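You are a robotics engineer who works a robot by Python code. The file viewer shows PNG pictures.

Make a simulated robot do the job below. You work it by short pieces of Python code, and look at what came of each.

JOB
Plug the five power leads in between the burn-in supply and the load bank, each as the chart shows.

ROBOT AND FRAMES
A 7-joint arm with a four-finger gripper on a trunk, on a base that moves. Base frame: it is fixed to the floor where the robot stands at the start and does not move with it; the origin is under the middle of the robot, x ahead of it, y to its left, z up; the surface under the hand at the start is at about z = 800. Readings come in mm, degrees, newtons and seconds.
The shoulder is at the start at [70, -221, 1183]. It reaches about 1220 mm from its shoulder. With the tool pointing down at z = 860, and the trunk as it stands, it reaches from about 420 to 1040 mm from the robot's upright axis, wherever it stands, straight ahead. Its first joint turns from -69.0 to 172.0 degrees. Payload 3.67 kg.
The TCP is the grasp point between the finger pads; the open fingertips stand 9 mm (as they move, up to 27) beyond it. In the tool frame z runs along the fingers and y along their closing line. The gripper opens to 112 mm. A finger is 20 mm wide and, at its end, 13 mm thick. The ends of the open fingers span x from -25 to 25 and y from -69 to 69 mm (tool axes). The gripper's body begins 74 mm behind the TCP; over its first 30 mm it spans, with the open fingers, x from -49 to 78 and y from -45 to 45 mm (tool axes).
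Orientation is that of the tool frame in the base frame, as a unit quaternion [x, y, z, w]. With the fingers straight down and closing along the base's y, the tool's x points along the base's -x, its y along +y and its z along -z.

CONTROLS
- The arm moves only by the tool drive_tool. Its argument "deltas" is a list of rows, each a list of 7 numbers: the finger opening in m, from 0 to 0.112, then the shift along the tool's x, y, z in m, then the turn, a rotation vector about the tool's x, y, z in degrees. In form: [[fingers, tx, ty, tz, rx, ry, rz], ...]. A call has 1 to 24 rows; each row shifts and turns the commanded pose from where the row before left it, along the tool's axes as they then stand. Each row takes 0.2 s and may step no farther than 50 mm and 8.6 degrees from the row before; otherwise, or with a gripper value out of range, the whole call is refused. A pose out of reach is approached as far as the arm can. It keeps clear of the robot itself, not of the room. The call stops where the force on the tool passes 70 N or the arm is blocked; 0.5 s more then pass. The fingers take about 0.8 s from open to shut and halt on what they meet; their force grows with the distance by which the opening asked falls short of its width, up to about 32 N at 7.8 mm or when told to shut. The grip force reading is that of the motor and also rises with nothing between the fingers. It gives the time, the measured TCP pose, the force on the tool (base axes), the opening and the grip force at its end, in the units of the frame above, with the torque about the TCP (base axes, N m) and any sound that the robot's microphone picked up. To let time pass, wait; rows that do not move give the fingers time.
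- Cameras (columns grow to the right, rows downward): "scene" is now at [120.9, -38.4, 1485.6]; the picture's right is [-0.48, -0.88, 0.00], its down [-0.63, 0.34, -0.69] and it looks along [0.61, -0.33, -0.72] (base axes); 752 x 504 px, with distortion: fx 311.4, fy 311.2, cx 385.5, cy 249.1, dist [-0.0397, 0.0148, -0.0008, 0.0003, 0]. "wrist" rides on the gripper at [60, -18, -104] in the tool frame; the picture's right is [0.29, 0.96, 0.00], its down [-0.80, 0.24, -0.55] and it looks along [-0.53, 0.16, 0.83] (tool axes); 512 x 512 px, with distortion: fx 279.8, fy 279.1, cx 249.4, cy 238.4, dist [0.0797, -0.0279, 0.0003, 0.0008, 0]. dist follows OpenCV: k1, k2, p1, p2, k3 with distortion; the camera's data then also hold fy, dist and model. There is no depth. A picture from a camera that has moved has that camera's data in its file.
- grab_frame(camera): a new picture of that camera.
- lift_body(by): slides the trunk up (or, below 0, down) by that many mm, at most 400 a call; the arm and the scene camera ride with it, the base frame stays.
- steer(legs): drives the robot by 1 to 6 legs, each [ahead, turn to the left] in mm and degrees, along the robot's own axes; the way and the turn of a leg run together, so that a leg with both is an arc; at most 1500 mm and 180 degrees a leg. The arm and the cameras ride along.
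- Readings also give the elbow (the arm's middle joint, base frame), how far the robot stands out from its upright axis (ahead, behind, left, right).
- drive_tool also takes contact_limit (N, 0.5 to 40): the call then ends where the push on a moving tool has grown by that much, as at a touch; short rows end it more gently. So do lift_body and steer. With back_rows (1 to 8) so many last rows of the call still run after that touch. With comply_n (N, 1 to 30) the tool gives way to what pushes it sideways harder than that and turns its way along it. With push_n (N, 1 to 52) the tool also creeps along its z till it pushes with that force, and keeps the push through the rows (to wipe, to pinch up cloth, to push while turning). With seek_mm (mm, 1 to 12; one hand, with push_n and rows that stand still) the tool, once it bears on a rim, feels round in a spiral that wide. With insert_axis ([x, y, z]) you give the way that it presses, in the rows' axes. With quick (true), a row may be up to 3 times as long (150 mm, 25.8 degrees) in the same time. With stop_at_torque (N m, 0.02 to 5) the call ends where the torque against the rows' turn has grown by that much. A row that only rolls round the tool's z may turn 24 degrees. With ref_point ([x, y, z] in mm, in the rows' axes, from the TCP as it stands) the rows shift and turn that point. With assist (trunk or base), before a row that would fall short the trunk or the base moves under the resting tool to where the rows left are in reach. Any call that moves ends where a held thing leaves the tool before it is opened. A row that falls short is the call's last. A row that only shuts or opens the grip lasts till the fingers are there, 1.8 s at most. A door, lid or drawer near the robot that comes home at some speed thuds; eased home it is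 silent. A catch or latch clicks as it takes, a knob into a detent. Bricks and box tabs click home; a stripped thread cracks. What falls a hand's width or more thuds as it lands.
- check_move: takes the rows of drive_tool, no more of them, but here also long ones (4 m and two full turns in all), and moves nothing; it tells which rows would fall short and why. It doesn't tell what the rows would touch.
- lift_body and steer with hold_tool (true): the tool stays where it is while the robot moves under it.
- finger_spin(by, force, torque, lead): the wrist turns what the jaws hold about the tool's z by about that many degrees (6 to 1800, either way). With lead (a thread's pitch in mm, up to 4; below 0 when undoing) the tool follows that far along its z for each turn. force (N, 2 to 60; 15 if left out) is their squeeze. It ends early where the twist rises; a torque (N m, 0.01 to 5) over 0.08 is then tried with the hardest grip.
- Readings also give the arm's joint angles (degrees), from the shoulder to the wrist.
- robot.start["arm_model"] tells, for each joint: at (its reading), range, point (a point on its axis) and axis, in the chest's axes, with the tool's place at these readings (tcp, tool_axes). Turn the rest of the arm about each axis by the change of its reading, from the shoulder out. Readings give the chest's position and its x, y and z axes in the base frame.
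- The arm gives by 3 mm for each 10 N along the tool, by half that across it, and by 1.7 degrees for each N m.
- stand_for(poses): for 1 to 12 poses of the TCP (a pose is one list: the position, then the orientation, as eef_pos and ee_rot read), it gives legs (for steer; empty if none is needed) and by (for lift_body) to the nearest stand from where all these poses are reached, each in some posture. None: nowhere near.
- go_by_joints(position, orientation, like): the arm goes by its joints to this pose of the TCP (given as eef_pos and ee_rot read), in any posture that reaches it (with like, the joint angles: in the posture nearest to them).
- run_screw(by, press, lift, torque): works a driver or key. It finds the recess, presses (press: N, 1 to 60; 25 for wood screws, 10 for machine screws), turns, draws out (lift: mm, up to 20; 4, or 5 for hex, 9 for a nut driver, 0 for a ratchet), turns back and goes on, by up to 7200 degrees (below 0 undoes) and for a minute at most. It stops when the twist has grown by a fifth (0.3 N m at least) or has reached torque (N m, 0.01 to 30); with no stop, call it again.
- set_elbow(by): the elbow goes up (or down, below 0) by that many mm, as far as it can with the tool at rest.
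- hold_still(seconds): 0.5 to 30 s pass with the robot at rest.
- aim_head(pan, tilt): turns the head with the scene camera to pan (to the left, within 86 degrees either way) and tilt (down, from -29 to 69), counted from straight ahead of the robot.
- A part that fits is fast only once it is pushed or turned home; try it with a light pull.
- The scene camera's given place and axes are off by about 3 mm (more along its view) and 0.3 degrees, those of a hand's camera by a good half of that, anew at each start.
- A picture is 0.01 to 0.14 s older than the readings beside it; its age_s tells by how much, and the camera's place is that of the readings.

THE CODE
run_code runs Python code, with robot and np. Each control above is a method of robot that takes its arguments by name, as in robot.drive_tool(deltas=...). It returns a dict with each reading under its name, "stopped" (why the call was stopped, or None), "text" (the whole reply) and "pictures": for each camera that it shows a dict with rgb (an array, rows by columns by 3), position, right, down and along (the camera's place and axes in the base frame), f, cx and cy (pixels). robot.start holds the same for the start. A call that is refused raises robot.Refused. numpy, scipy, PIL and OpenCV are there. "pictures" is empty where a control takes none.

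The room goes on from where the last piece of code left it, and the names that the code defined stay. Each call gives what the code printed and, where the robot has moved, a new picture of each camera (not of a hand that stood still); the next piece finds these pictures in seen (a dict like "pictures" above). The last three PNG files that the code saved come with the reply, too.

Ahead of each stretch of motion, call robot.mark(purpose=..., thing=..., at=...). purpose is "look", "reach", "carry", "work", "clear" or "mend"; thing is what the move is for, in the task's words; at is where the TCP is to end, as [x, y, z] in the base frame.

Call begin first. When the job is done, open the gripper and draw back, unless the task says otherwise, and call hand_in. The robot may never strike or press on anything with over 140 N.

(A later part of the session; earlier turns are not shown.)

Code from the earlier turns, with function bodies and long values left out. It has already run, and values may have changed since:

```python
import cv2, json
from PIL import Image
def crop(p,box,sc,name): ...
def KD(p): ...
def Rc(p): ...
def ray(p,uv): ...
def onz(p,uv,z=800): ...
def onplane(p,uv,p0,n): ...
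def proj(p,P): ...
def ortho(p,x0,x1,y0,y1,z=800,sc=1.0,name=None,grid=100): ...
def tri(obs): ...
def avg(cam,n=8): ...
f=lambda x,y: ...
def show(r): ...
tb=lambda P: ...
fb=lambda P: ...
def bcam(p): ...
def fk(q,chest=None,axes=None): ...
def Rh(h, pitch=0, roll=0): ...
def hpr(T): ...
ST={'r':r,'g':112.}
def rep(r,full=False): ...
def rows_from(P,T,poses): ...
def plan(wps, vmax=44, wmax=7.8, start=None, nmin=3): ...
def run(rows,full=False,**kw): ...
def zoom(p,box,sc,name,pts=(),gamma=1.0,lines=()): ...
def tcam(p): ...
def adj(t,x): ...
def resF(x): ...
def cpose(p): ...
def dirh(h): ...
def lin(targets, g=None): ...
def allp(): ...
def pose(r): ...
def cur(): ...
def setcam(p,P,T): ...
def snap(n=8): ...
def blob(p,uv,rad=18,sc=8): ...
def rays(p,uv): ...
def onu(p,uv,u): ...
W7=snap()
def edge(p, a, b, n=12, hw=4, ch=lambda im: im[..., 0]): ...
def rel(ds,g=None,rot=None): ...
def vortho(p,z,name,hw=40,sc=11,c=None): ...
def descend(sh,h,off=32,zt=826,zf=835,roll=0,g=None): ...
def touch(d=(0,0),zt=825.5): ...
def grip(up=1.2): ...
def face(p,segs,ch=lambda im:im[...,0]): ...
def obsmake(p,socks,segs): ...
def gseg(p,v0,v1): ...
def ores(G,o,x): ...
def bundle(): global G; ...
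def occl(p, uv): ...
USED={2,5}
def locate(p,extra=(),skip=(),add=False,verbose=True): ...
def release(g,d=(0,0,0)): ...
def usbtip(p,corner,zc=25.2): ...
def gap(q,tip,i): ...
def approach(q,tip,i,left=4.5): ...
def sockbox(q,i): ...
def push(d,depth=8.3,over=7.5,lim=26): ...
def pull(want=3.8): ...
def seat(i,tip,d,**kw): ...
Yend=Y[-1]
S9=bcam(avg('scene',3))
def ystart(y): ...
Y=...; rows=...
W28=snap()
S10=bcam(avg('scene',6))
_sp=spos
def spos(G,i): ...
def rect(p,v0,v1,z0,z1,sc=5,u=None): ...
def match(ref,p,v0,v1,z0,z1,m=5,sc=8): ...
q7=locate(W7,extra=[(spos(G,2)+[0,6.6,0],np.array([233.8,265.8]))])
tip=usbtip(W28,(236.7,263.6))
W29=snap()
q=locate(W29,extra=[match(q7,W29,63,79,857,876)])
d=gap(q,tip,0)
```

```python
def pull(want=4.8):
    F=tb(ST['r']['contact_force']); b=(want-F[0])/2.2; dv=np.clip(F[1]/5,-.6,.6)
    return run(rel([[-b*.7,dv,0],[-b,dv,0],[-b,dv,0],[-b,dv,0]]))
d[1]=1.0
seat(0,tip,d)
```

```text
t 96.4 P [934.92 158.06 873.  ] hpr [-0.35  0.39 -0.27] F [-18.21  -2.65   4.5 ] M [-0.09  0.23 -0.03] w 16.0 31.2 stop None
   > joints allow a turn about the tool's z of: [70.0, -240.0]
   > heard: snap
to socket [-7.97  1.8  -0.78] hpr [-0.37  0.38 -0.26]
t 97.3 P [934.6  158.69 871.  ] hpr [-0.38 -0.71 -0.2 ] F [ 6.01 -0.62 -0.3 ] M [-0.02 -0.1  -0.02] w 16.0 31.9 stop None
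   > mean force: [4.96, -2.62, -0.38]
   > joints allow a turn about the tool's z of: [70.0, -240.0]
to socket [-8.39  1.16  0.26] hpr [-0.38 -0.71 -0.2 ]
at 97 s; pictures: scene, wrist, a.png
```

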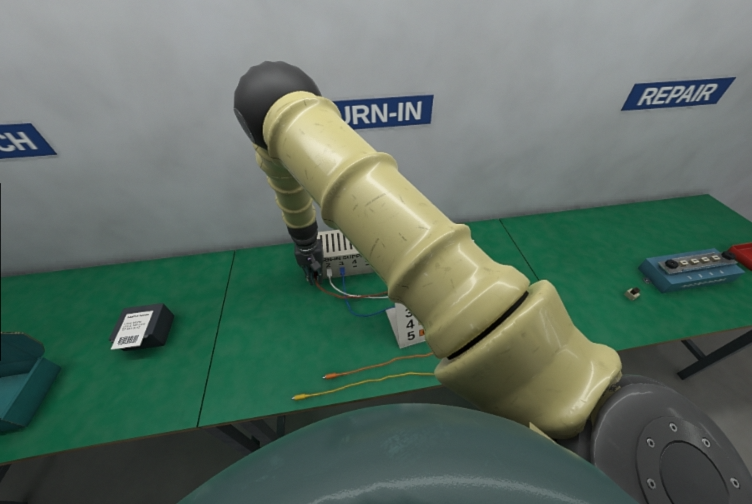

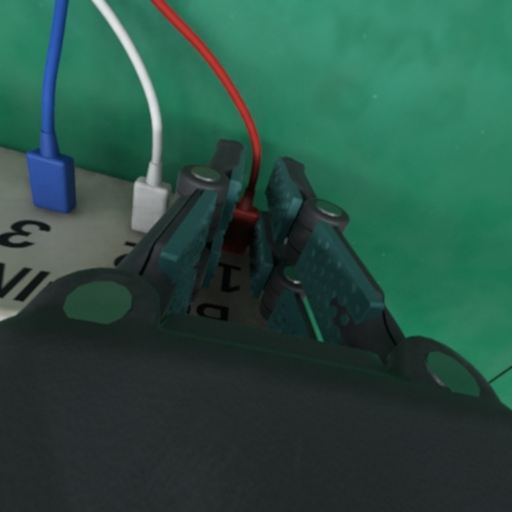

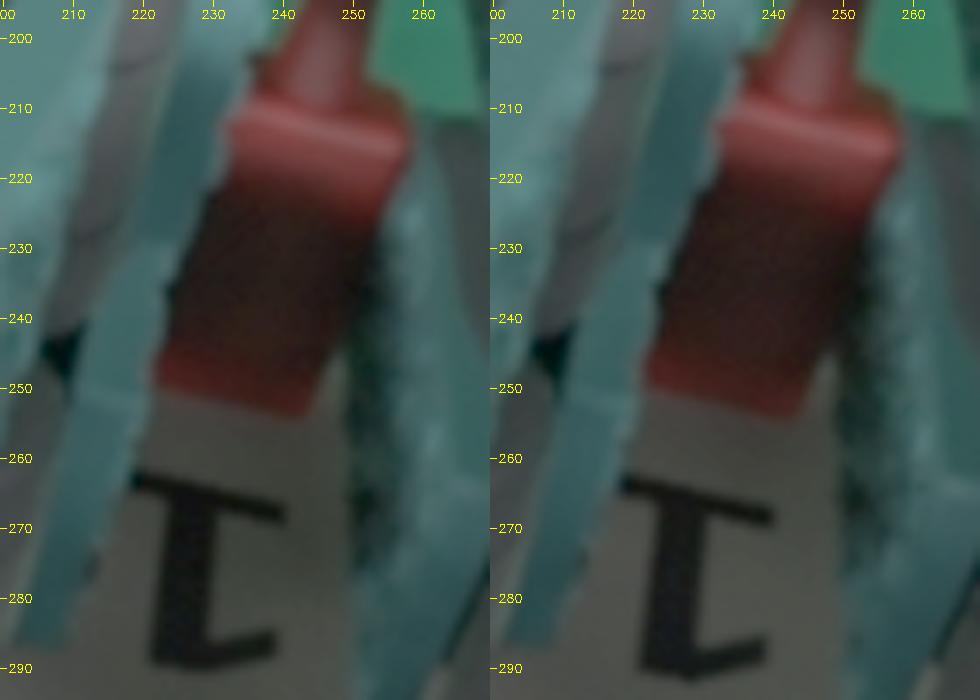

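```python
robot.mark(purpose="clear",thing="red lead's flat plug",at=list(fb([924,155,903])))
release(24,(1.5,-.3,0))
robot.mark(purpose="reach",thing="red lead's barrel plug",at=list(fb([925,-455,829])))
rows,Y=plan([[924,155,903,0,0,0,24],[905,-40,935,-30,0,0,24],[905,-290,920,-75,0,0,24],[920,-440,880,-88,0,0,24]],vmax=48)
print(len(rows));run(rows,True)
W30=snap(); vortho(W30,806,'b.png',hw=60,sc=8)
S11=bcam(avg('scene',6));ortho(S11,450,1200,-800,500,803,1.1,'a.png')
```

```text
t 98.1 P [935.93 157.24 872.3 ] hpr [-0.31 -0.19 -0.12] F [ 0.67 -0.73 -0.4 ] M [0.   0.02 0.  ] w 23.8 0.0 stop None
   > joints allow a turn about the tool's z of: [70.0, -240.0]
16
t 102.4 P [ 921.43 -440.19  877.9 ] hpr [-88.02   0.07   0.16] F [ 0.98 -0.72 -0.4 ] M [-0.    0.01  0.04] w 23.8 0.0 stop None
   > joints allow a turn about the tool's z of: [150.0, -280.0]
   q [110.8, 26.3, -29.8, 87.2, 42.6, -29.2, 33.1] elbow [ 750.54 -241.52 1508.6 ] chest [124.4, -2.2, 1372.1]
at 102 s; pictures: scene, wrist, b.png, a.png
```

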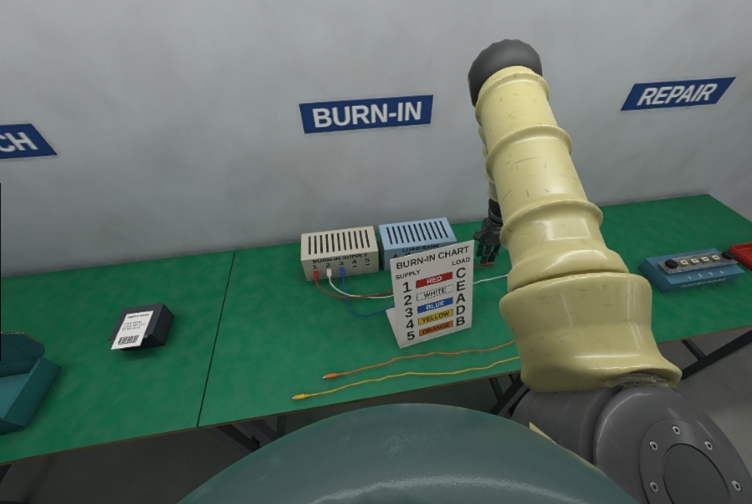

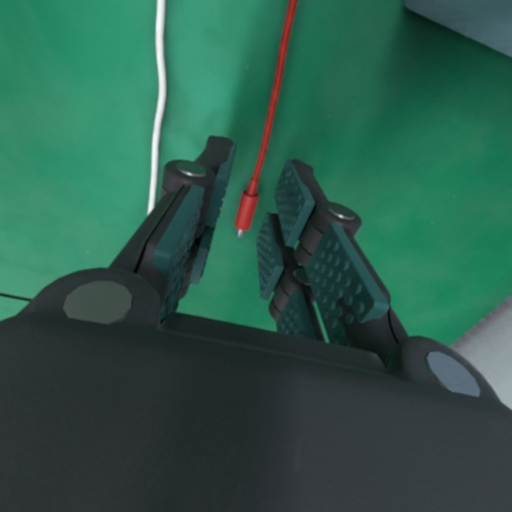

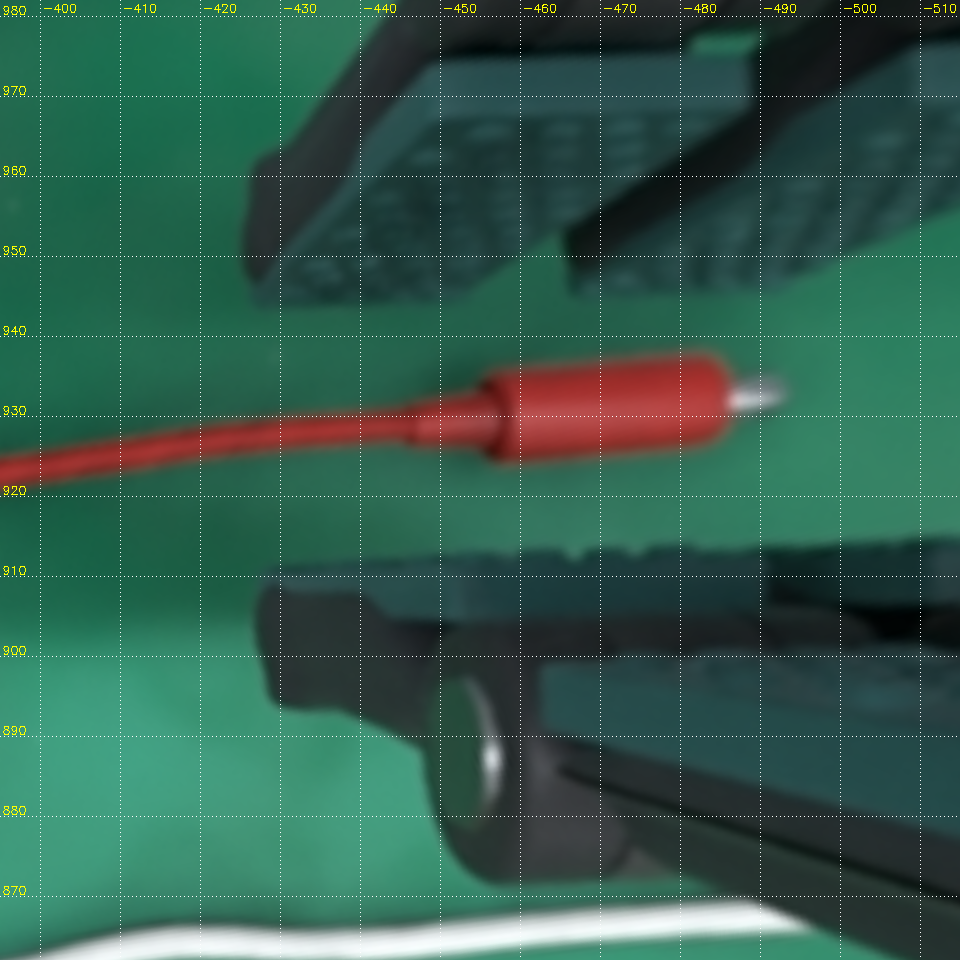

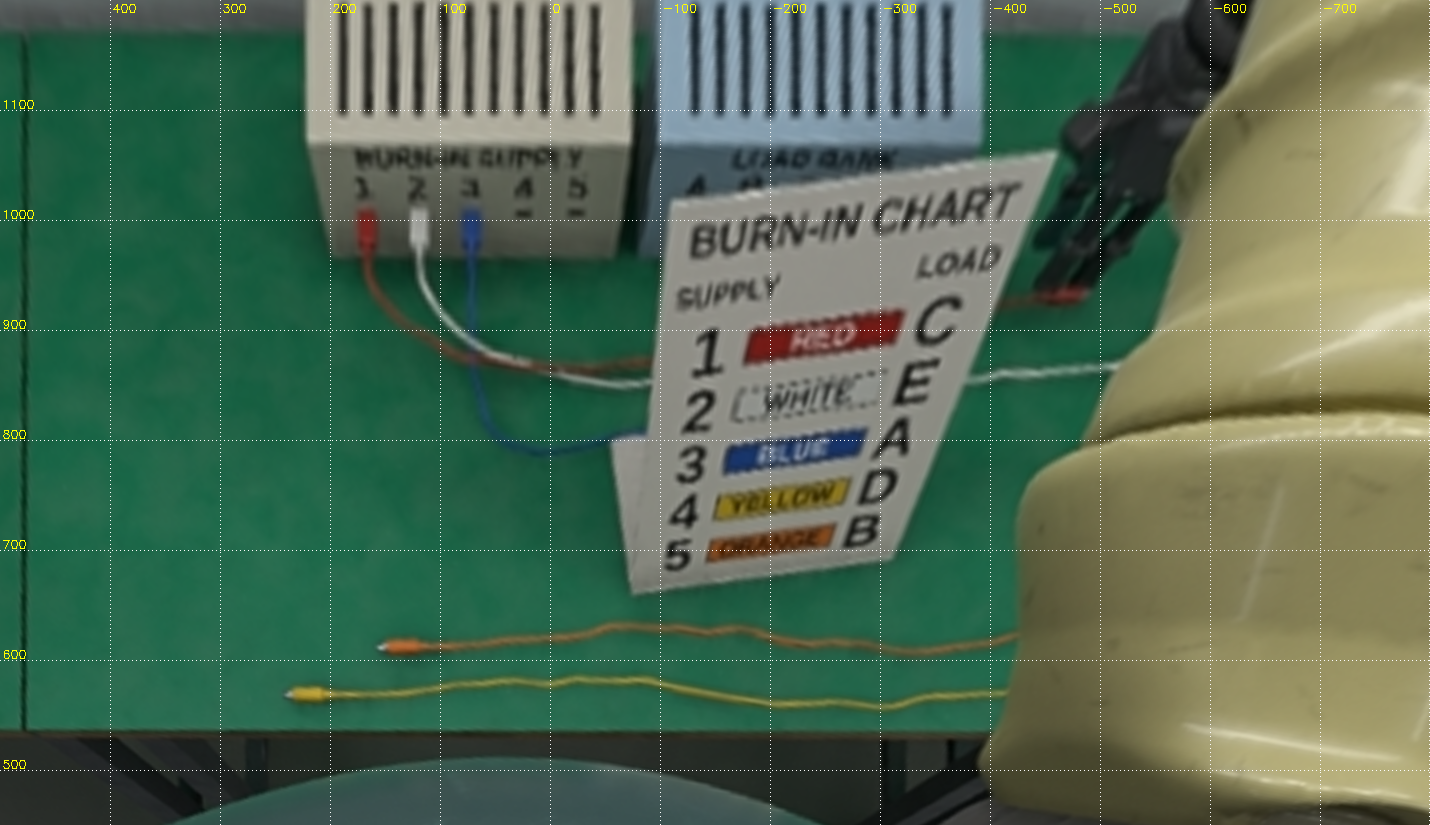

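```python
tg=descend((932.3,-483.3),-84.7,off=31.5,zf=835)
touch((0,0),824)
grip(1.5)
W31=snap(); zoom(W31,(200,170,280,280),8,'b.png',gamma=.8)
if 10.5<ST['r']['grip_width']<13.5:
    robot.mark(purpose="carry",thing="red lead's barrel plug to load socket C",at=list(fb([922,-212,871])))
    rows,Y=plan([[918,-440,868,-72,0,0,0],[896,-360,884,-32,0,0,0],[896,-255,878,-4,0,0,0],[907,-212.3,871,0,0,0,0]])
    print(len(rows));run(rows,True)
    W32=snap(); q=locate(W32); zoom(W32,(190,200,270,310),9,'a.png',gamma=.7,lines=sockbox(q,7))
```

```text
t 103.9 P [ 927.82 -452.92  835.9 ] hpr [-84.75   0.14  -0.21] F [-0.38  0.19  0.4 ] M [-0.02 -0.03 -0.01] w 23.8 0.2 stop None
   > joints allow a turn about the tool's z of: [150.0, -270.0]
t 105.3 P [ 928.33 -451.91  827.6 ] hpr [-84.68   0.14  -0.29] F [-0.82  0.25  0.6 ] M [ 0.03 -0.02 -0.01] w 23.8 0.0 stop stopped in row 4: the force on the tool changed by as much as was asked; the commanded pose now lies on the row's line, as far along as the tool got
   > joints allow a turn about the tool's z of: [150.0, -270.0]
   > stopped in row 4: the force on the tool changed by as much as was asked; the commanded pose now lies on the row's line, as far along as the tool got
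t 106.5 P [ 927.67 -453.08  832.2 ] hpr [-84.71   0.22  -0.29] F [-0.03 -0.22 -0.3 ] M [-0.01  0.03  0.  ] w 12.0 31.5 stop None
   > joints allow a turn about the tool's z of: [160.0, -270.0]
14
t 109.8 P [ 906.25 -210.43  867.  ] hpr [ 0.11 -0.17  0.05] F [-0.25  0.44  0.1 ] M [-0.02 -0.01 -0.02] w 12.0 31.9 stop None
   > joints allow a turn about the tool's z of: [230.0, -220.0]
   q [114.5, 19.7, -11.7, 97.9, 10.3, -15.1, -14.3] elbow [ 751.27 -176.6  1544.5 ] chest [124.9, -0.9, 1373.5]
  sock 4 [486.77 351.03] [13.06  5.56] True
  sock 9 [ 50.31 252.77] [6.52 6.27] True
  located [ 907.4  -211.11  867.14] [ 0.17 -0.17 -0.05] corr [ 1.14 -0.67  0.14 -0.09 -0.    0.07] n 2 [8, 6] maxres 0.34
at 110 s; pictures: scene, wrist, b.png, a.png
```

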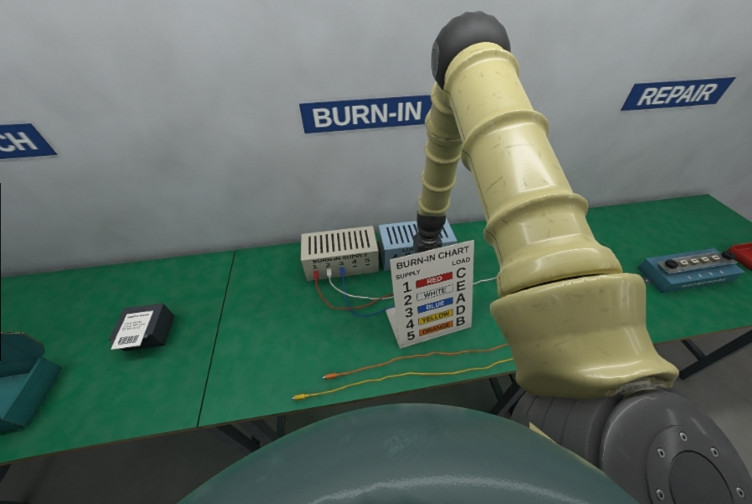

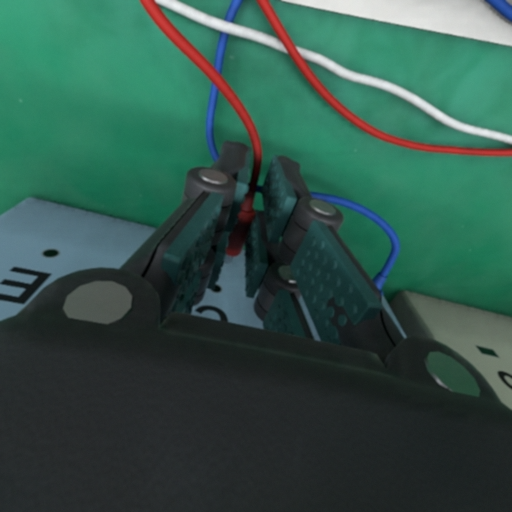

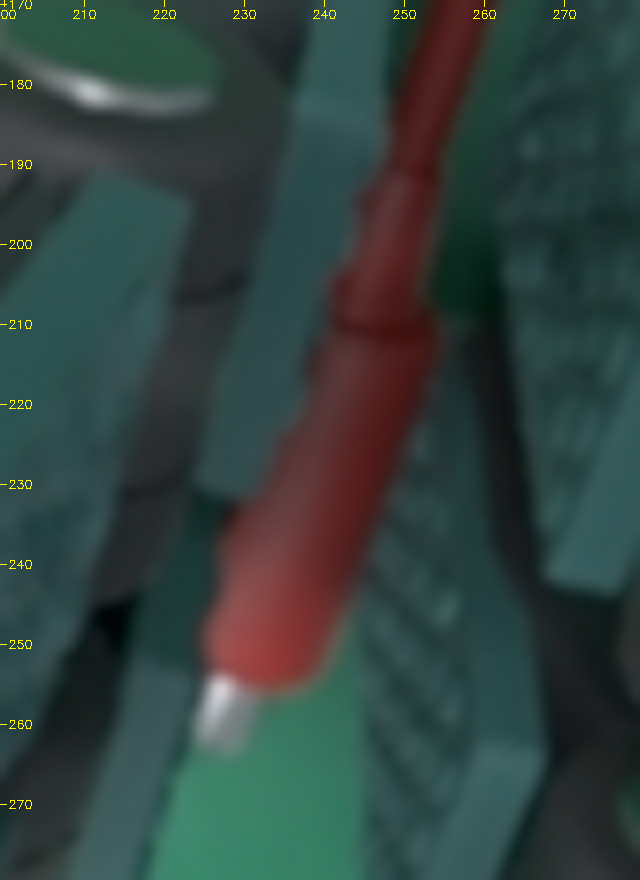

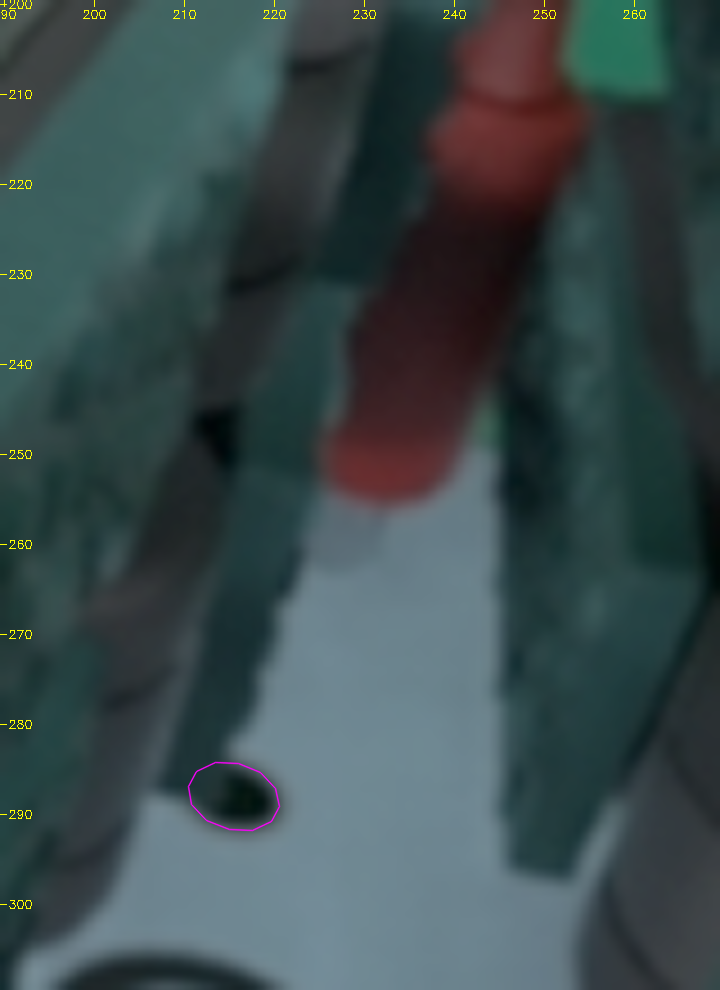

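```python
def bartip(p,top,zc=24.0):
    t=onz(tcam(p),top,zc-2.6)+[0,0,2.6];t[1]=0.25;print('tip in tool',t);return t
tip=bartip(W32,(226.5,263.3),23.7);gap(q,tip,7)
robot.mark(purpose="work",thing="red lead's barrel plug into load socket C",at=list(fb([935,-212,871])))
approach(q,tip,7,5)
W33=snap(); q=locate(W33); d=gap(q,tip,7)
zoom(W33,(200,235,260,295),12,'a.png',gamma=.6,lines=sockbox(q,7))
```

```text
tip in tool [-40.26   0.25  23.7 ]
to socket [19.71 -1.58  3.43] hpr [ 0.17 -0.17 -0.05]
t 110.6 P [ 921.66 -212.32  872.  ] hpr [ 0.09 -0.16  0.02] F [ 0.16  0.47 -0.3 ] M [-0.04  0.01  0.  ] w 12.0 31.7 stop None
   > joints allow a turn about the tool's z of: [230.0, -220.0]
  sock 9 [ 57.19 227.9 ] [6.42 6.13] True
  located [ 921.31 -212.64  872.07] [ 0.13 -0.16 -0.01] corr [-0.35 -0.32  0.07 -0.03  0.01  0.04] n 1 [7, 6] maxres 0.33
to socket [ 5.81 -0.03 -1.49] hpr [ 0.13 -0.16 -0.01]
at 111 s; pictures: scene, wrist, a.png
```

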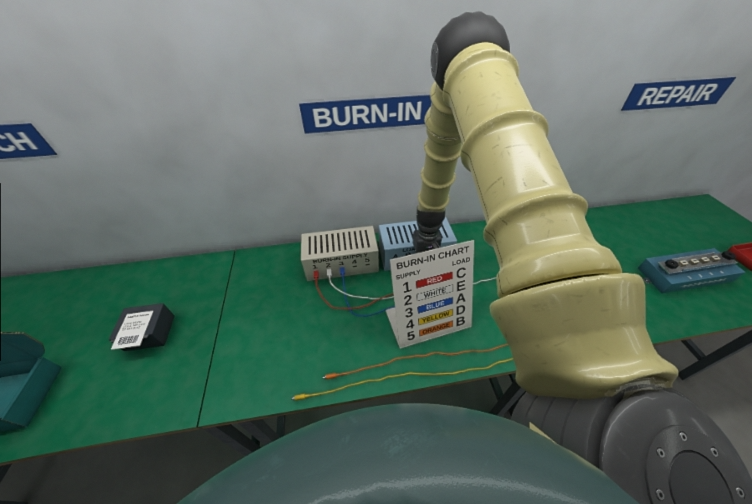

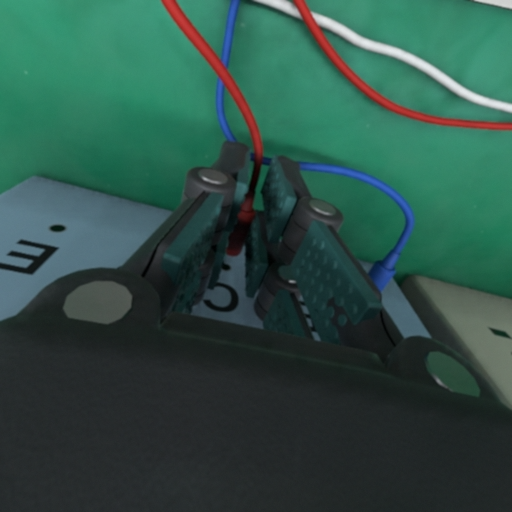

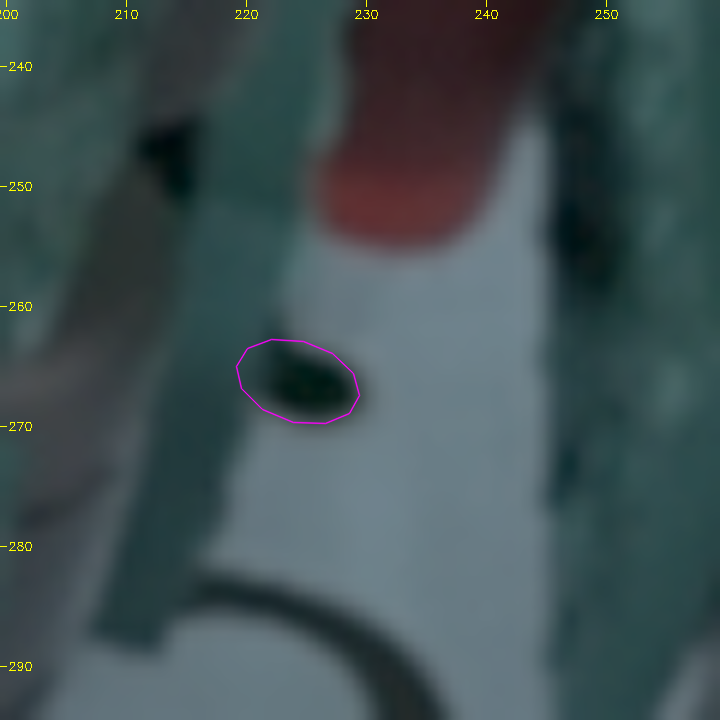

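```python
d[2]=-1.2
seat(7,tip,d,depth=7.5,over=8,lim=30)
```

```text
t 112.4 P [ 935.96 -213.1   872.9 ] hpr [ 0.09  0.66 -0.01] F [-18.02  -0.37   3.7 ] M [-0.    0.25 -0.02] w 12.0 32.1 stop None
   > joints allow a turn about the tool's z of: [230.0, -220.0]
   > heard: snap
to socket [-7.7  -0.28 -0.95] hpr [ 0.1   0.67 -0.01]
t 113.3 P [ 935.54 -212.18  871.1 ] hpr [ 0.11 -0.47 -0.04] F [ 4.72 -1.47  1.2 ] M [-0.01 -0.09 -0.04] w 12.0 31.9 stop None
   > mean force: [4.61, -2.52, -0.08]
   > joints allow a turn about the tool's z of: [230.0, -220.0]
to socket [-7.83 -0.09 -0.72] hpr [ 0.1  -0.46 -0.04]
at 113 s; pictures: scene, wrist, a.png
```

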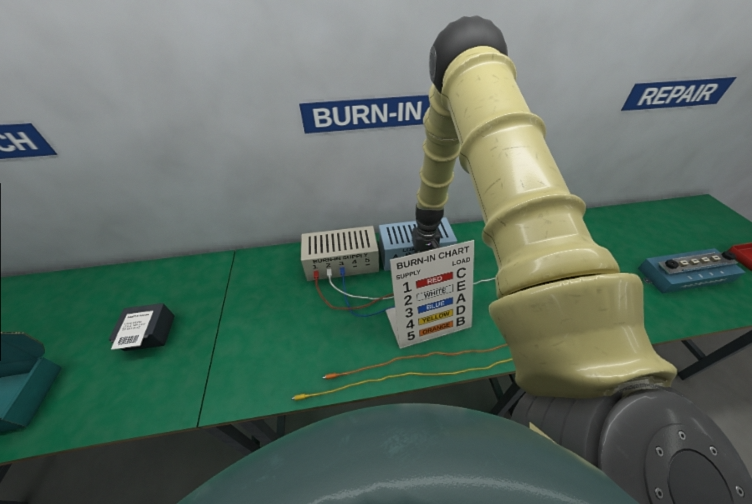

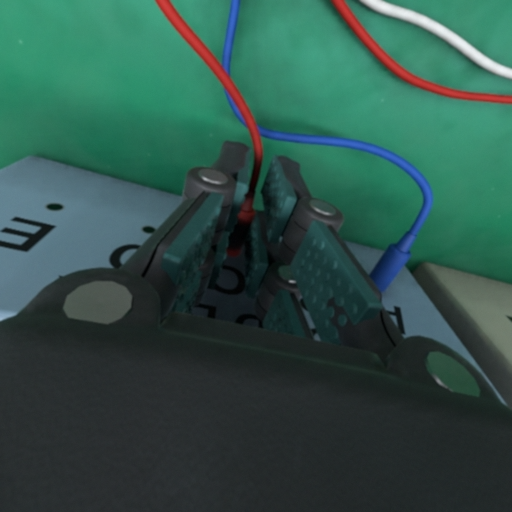

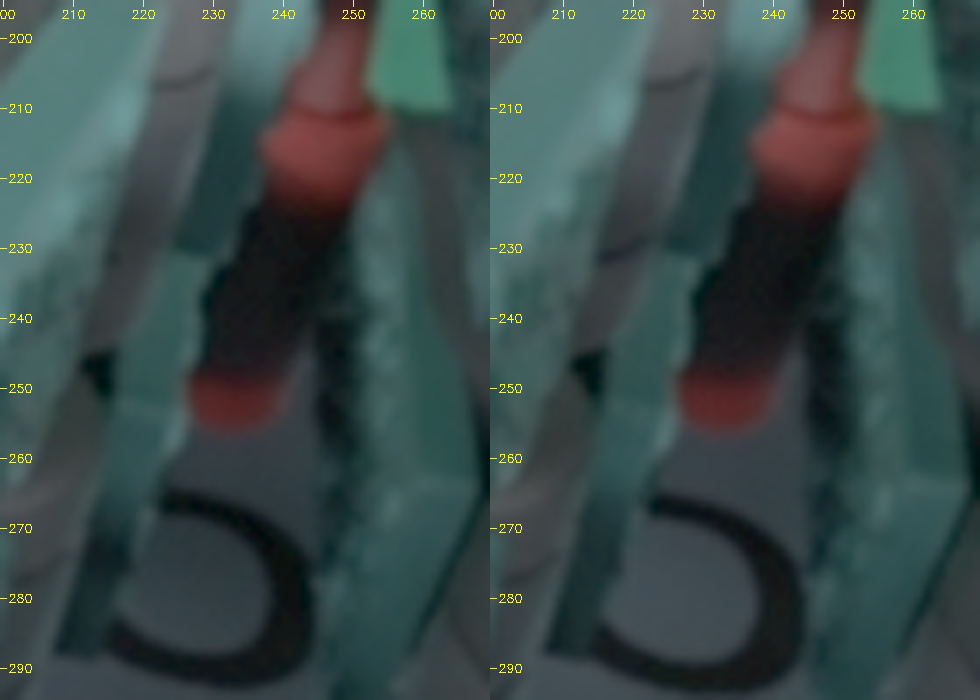

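```python
robot.mark(purpose="clear",thing="red lead's barrel plug",at=list(fb([924,-216,903])))
release(23,(1.5,-.3,0))
robot.mark(purpose="reach",thing="white lead's barrel plug",at=list(fb([866,-514,829])))
rows,Y=plan([[924,-216,902,0,0,0,23],[900,-370,905,-45,0,0,23],[867,-508,870,-85,0,0,23]],vmax=48)
print(len(rows));run(rows,True)
W34=snap(); vortho(W34,806,'b.png',hw=50,sc=9)
```

```text
t 114.0 P [ 933.39 -213.01  871.1 ] hpr [0.17 0.05 0.15] F [-0.76  0.38  0.2 ] M [-0.    0.01  0.01] w 22.4 0.1 stop None
   > joints allow a turn about the tool's z of: [230.0, -220.0]
14
t 117.2 P [ 864.64 -508.47  870.  ] hpr [-84.93  -0.23   0.32] F [ 0.76 -1.01  0.2 ] M [ 0.03  0.02 -0.04] w 22.4 0.0 stop None
   > joints allow a turn about the tool's z of: [170.0, -270.0]
   q [113.6, 34.3, -30.7, 89.9, 39.8, -25.2, 24.1] elbow [ 727.7  -315.68 1513.8 ] chest [126.0, -1.7, 1375.5]
at 117 s; pictures: scene, wrist, b.png
```

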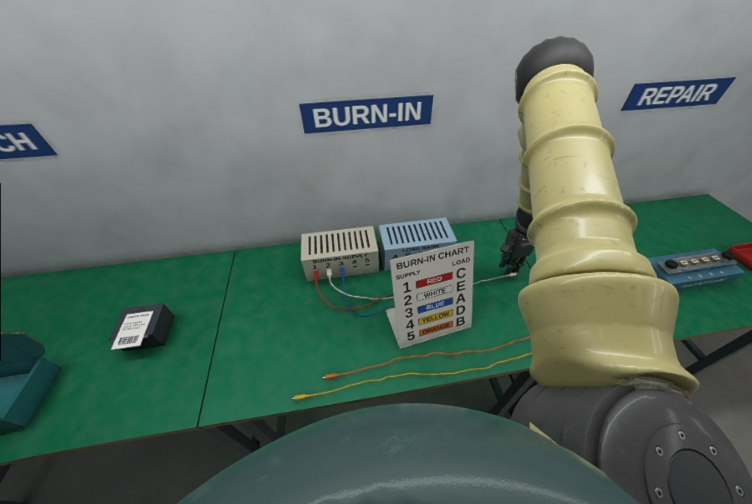

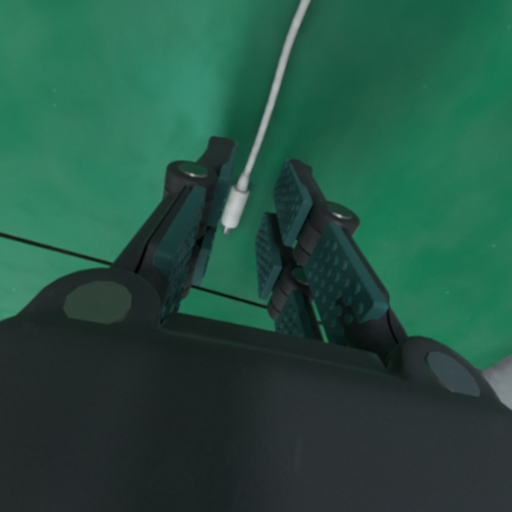

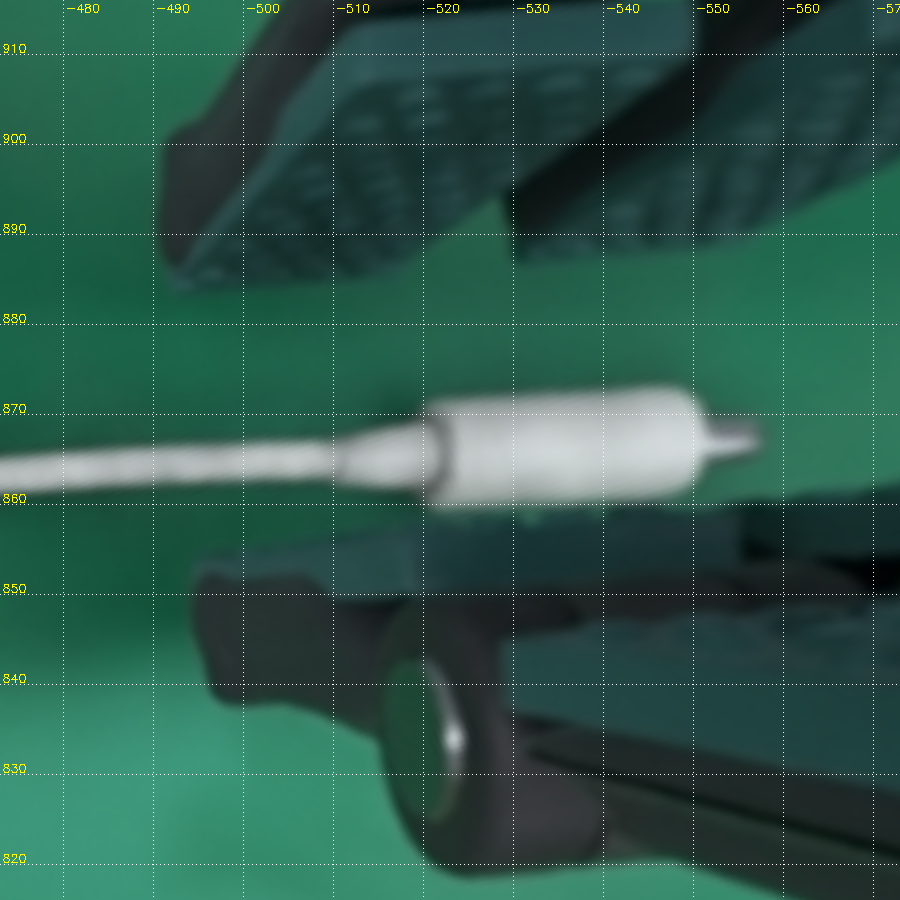

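```python
tg=descend((867.2,-548),-86.4,off=31.5,zf=835)
touch((0,0),824)
grip(1.5)
W35=snap(); zoom(W35,(200,170,280,280),8,'b.png',gamma=.8)
if 10.5<ST['r']['grip_width']<13.5:
    robot.mark(purpose="carry",thing="white lead's barrel plug to load socket E",at=list(fb([922,-303,871])))
    rows,Y=plan([[868,-505,868,-75,0,0,0],[885,-425,884,-35,0,0,0],[898,-340,878,-5,0,0,0],[907,-302.8,871,0,0,0,0]],start=(np.r_[tg[:2],829],cur()[1]))
    print(len(rows));run(rows,True)
    W36=snap(); q=locate(W36); zoom(W36,(190,200,270,310),9,'a.png',gamma=.7,lines=sockbox(q,9))
```

```text
t 118.0 P [ 865.49 -516.31  837.  ] hpr [-86.51  -0.03  -0.29] F [ 0.66  0.54 -0.3 ] M [-0.   -0.02  0.01] w 22.4 0.1 stop None
   > joints allow a turn about the tool's z of: [160.0, -270.0]
t 119.4 P [ 868.05 -515.45  828.2 ] hpr [-86.47  -0.08  -0.13] F [ 0.64 -1.9   2.5 ] M [ 0.03 -0.05  0.02] w 23.1 0.7 stop stopped in row 4: the force on the tool changed by as much as was asked; the commanded pose now lies on the row's line, as far along as the tool got
   > joints allow a turn about the tool's z of: [160.0, -270.0]
   > stopped in row 4: the force on the tool changed by as much as was asked; the commanded pose now lies on the row's line, as far along as the tool got
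t 119.9 P [ 866.72 -514.63  828.  ] hpr [-86.52  -0.    -0.16] F [ 0.09  0.35 -0.4 ] M [-0.01 -0.    0.03] w 11.6 32.0 stop None
   > joints allow a turn about the tool's z of: [160.0, -270.0]
14
t 123.2 P [ 907.25 -303.05  869.  ] hpr [-0.   -0.08  0.09] F [-0.73  0.28  0.7 ] M [ 0.01 -0.02  0.02] w 12.0 31.7 stop None
   > joints allow a turn about the tool's z of: [240.0, -210.0]
   q [115.5, 27.6, -14.6, 95.4, 7.1, -17.1, -19.4] elbow [ 738.1  -248.45 1539.1 ] chest [126.7, -1.8, 1374.8]
  located [ 907.5  -303.05  869.16] [ 0.01 -0.09  0.08] corr [ 0.25  0.    0.16 -0.01 -0.    0.01] n 0 [6] maxres 0.89
at 123 s; pictures: scene, wrist, b.png, a.png
```

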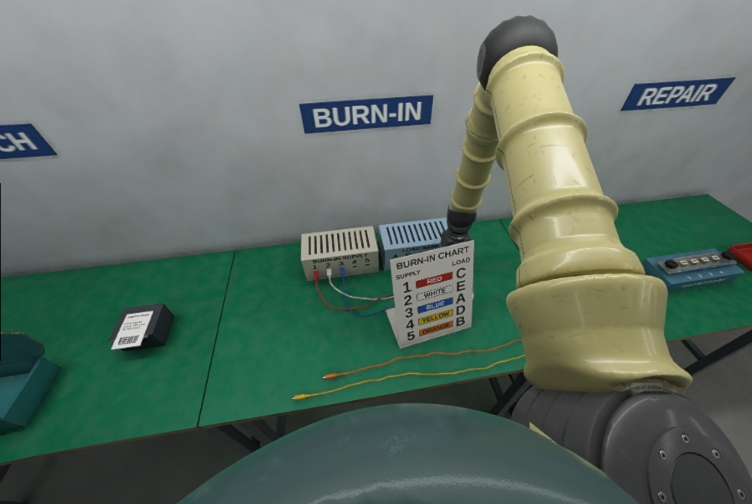

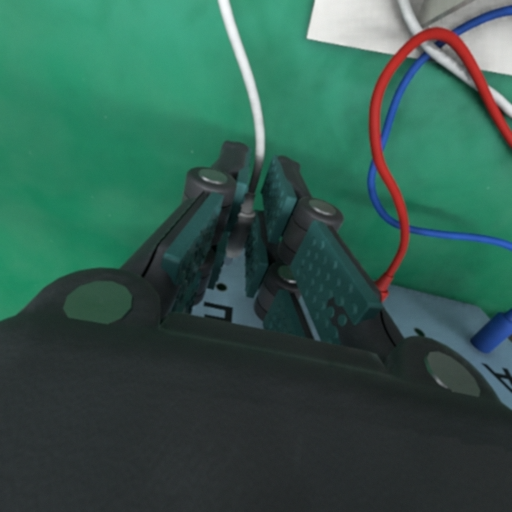

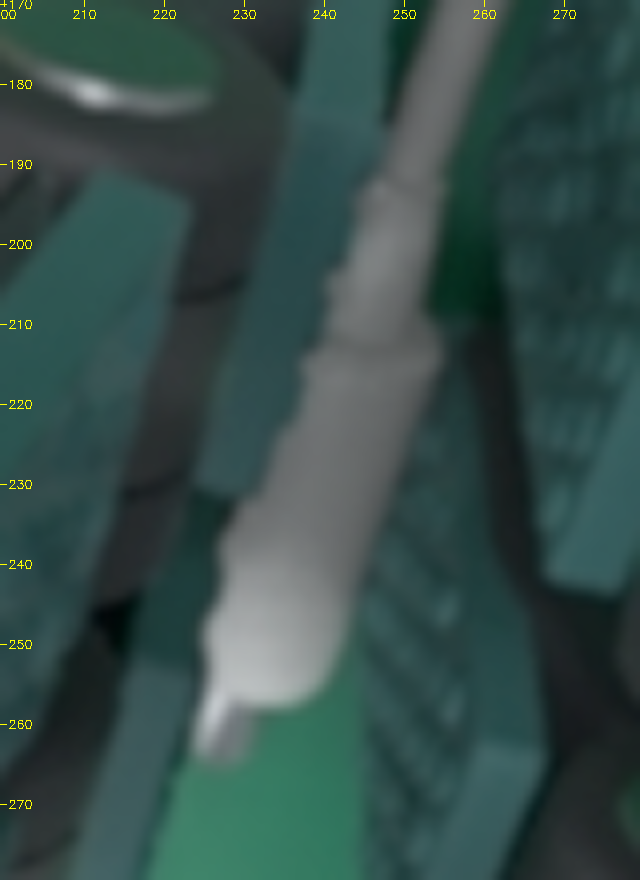

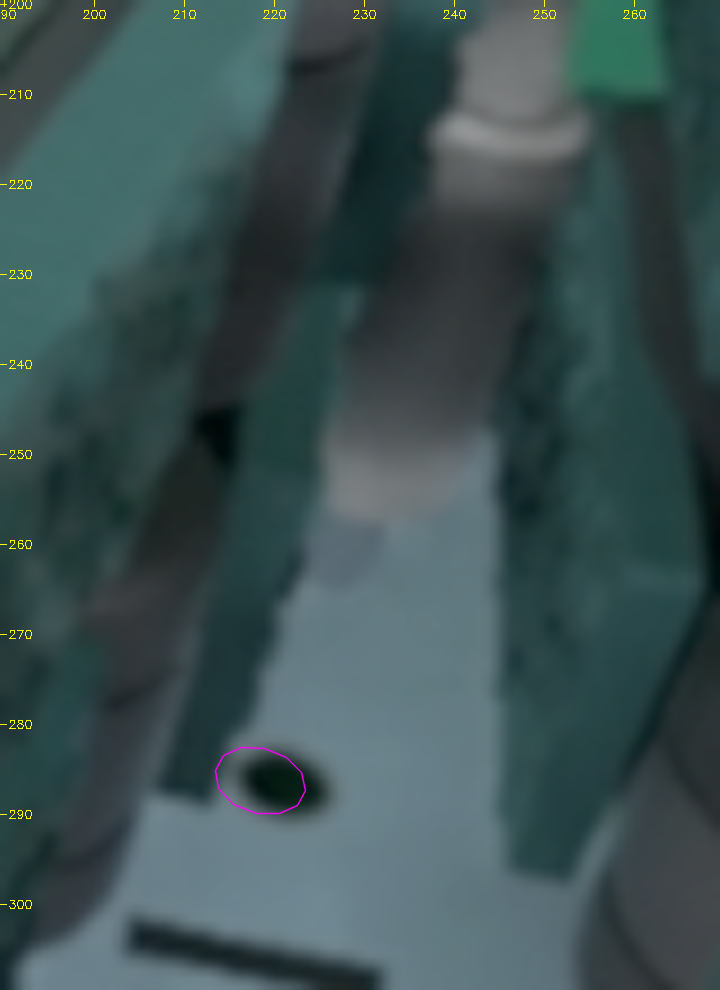

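```python
q=locate(W36,extra=[(9,np.array([221,287.]))])
zoom(W36,(455,300,512,370),14,'b.png',gamma=.7,lines=[(a,b) for a,b in zip(*(lambda u:(u,np.roll(u,1,0)))(proj(q,[spos(G,5)+[0,5.6*np.cos(a),5.6*np.sin(a)] for a in np.arange(16)*np.pi/8])))])
tip=bartip(W36,(226.4,265.3),24.0);tip[1]=.5;gap(q,tip,9)
robot.mark(purpose="work",thing="white lead's barrel plug into load socket E",at=list(fb([935,-303,871])))
approach(q,tip,9,5.5)
W37=snap(); q=locate(W37); d=gap(q,tip,9)
zoom(W37,(200,235,260,295),12,'a.png',gamma=.6,lines=sockbox(q,9))
```

```text
located [ 907.58 -304.61  868.91] [-0.01 -0.09  0.08] corr [ 0.34 -1.56 -0.09 -0.01 -0.   -0.01] n 1 [6] maxres 0.89
tip in tool [-41.93   0.25  24.  ]
to socket [17.88  1.29  2.01] hpr [-0.01 -0.09  0.08]
t 124.1 P [ 918.75 -300.55  870.9 ] hpr [ 0.05 -0.04 -0.23] F [ 0.38  0.44 -0.1 ] M [-0.02  0.    0.04] w 12.0 32.6 stop None
   > joints allow a turn about the tool's z of: [240.0, -210.0]
  sock 6 [424.59 318.96] [6.32 6.22] True
  located [ 919.17 -302.21  870.43] [ 0.05 -0.02 -0.25] corr [ 0.41 -1.66 -0.47 -0.02  0.02  0.  ] n 1 [6] maxres 0.43
to socket [ 6.33 -1.02  0.55] hpr [ 0.05 -0.02 -0.25]
at 124 s; pictures: scene, wrist, b.png, a.png
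```

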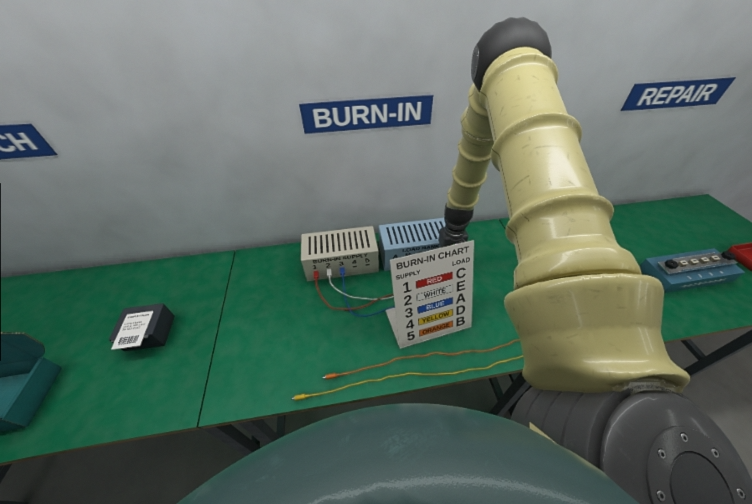

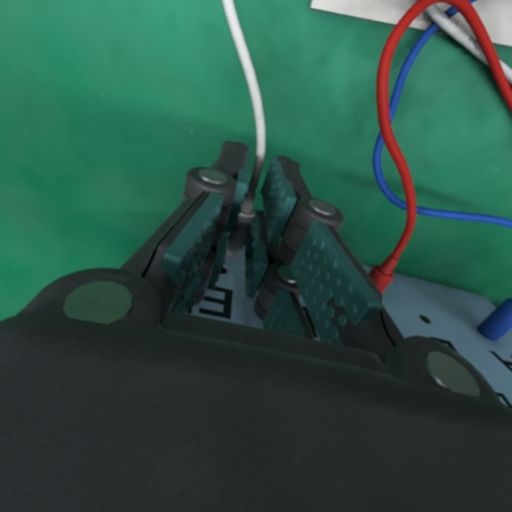

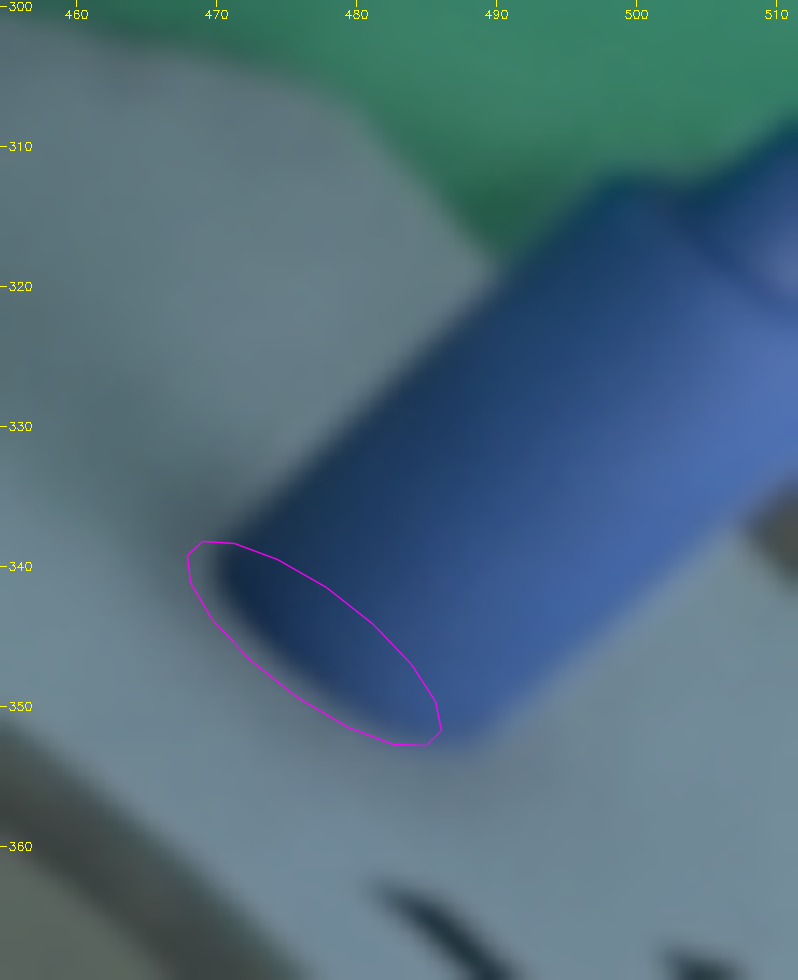

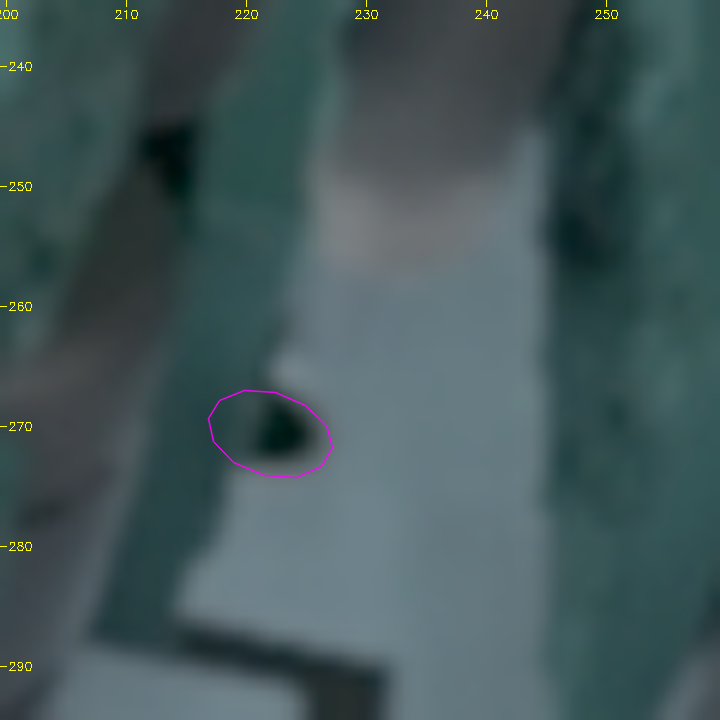

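```python
print(proj(q,spos(G,9)))
q=locate(W37,extra=[(9,proj(q,spos(G,9))+[-.8,-.6])]); d=gap(q,tip,9)
seat(9,tip,d,depth=8,over=8,lim=30)
```

```text
[222.03 270.62]
  sock 6 [424.59 318.96] [6.32 6.22] True
  located [ 919.66 -301.67  870.11] [ 0.1 -0.  -0.3] corr [ 0.9  -1.11 -0.79 -0.07  0.03  0.04] n 2 [6] maxres 0.45
to socket [ 5.84 -1.57  0.88] hpr [ 0.1 -0.  -0.3]
t 125.8 P [ 935.3 -303.   872. ] hpr [ 0.    1.06 -0.2 ] F [-18.02  -1.    -1.4 ] M [-0.01  0.37 -0.01] w 11.6 31.7 stop None
   > joints allow a turn about the tool's z of: [230.0, -210.0]
   > heard: snap
to socket [-8.87  0.39  0.12] hpr [ 0.01  1.08 -0.21]
t 126.7 P [ 934.16 -302.12  871.7 ] hpr [-0.07  0.16 -0.37] F [ 2.6  -2.08 -3.6 ] M [-0.07  0.1  -0.07] w 11.6 31.9 stop None
   > mean force: [2.22, -3.31, -3.94]
   > joints allow a turn about the tool's z of: [230.0, -210.0]
to socket [-8.81  0.49 -0.14] hpr [-0.06  0.18 -0.39]
at 127 s; pictures: scene, wrist, a.png
```

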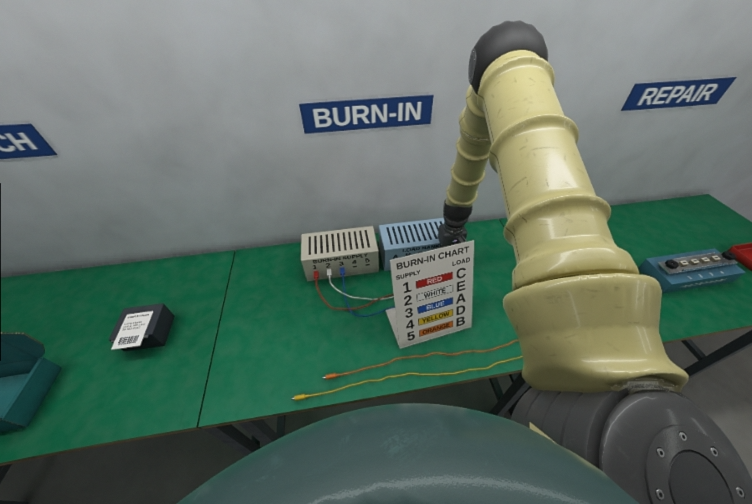

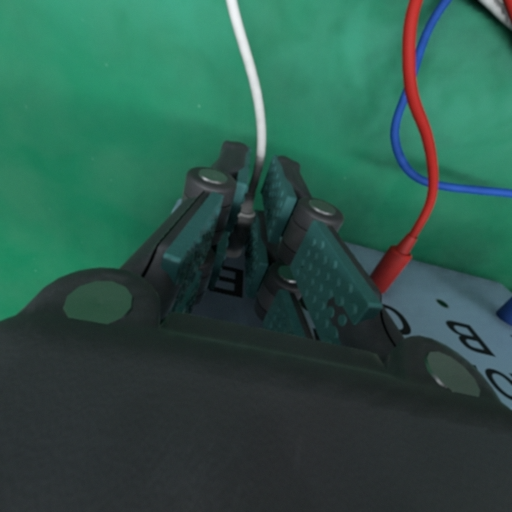

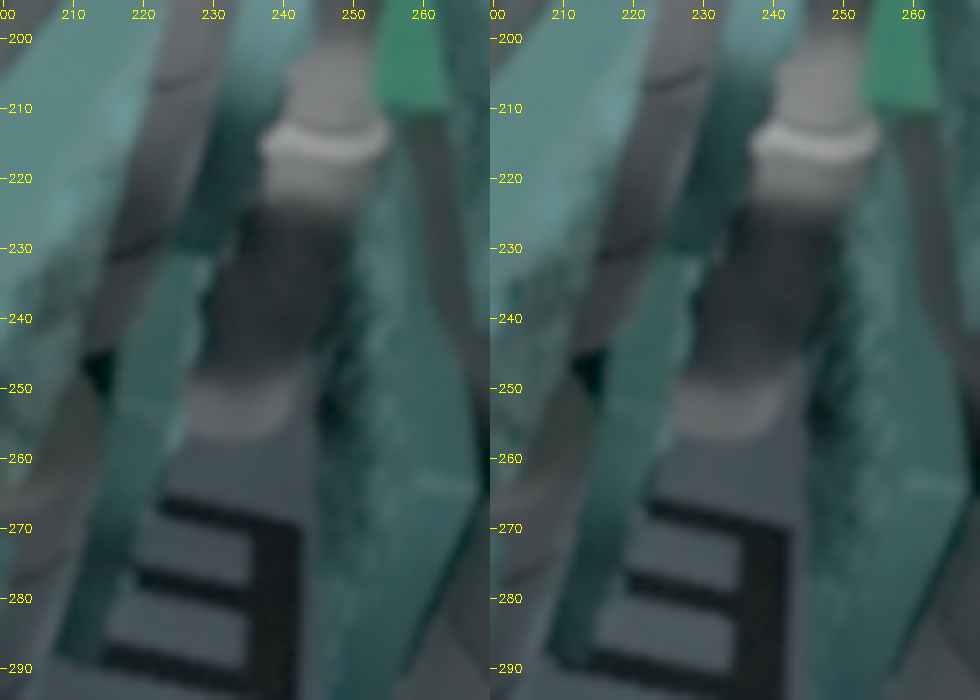

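```python
q37=q
USED-= {9}; q33=locate(W33,verbose=False); USED.add(9)
a=ortho(q33,915,975,-142,-102,847,12,None,10);b=ortho(q37,915,975,-232.5,-192.5,847,12,None,10)
Image.fromarray((255*(np.hstack([a,b])/255.)**.7).astype(np.uint8)).save('a.png')
```

```text
at 127 s; pictures: a.png
```

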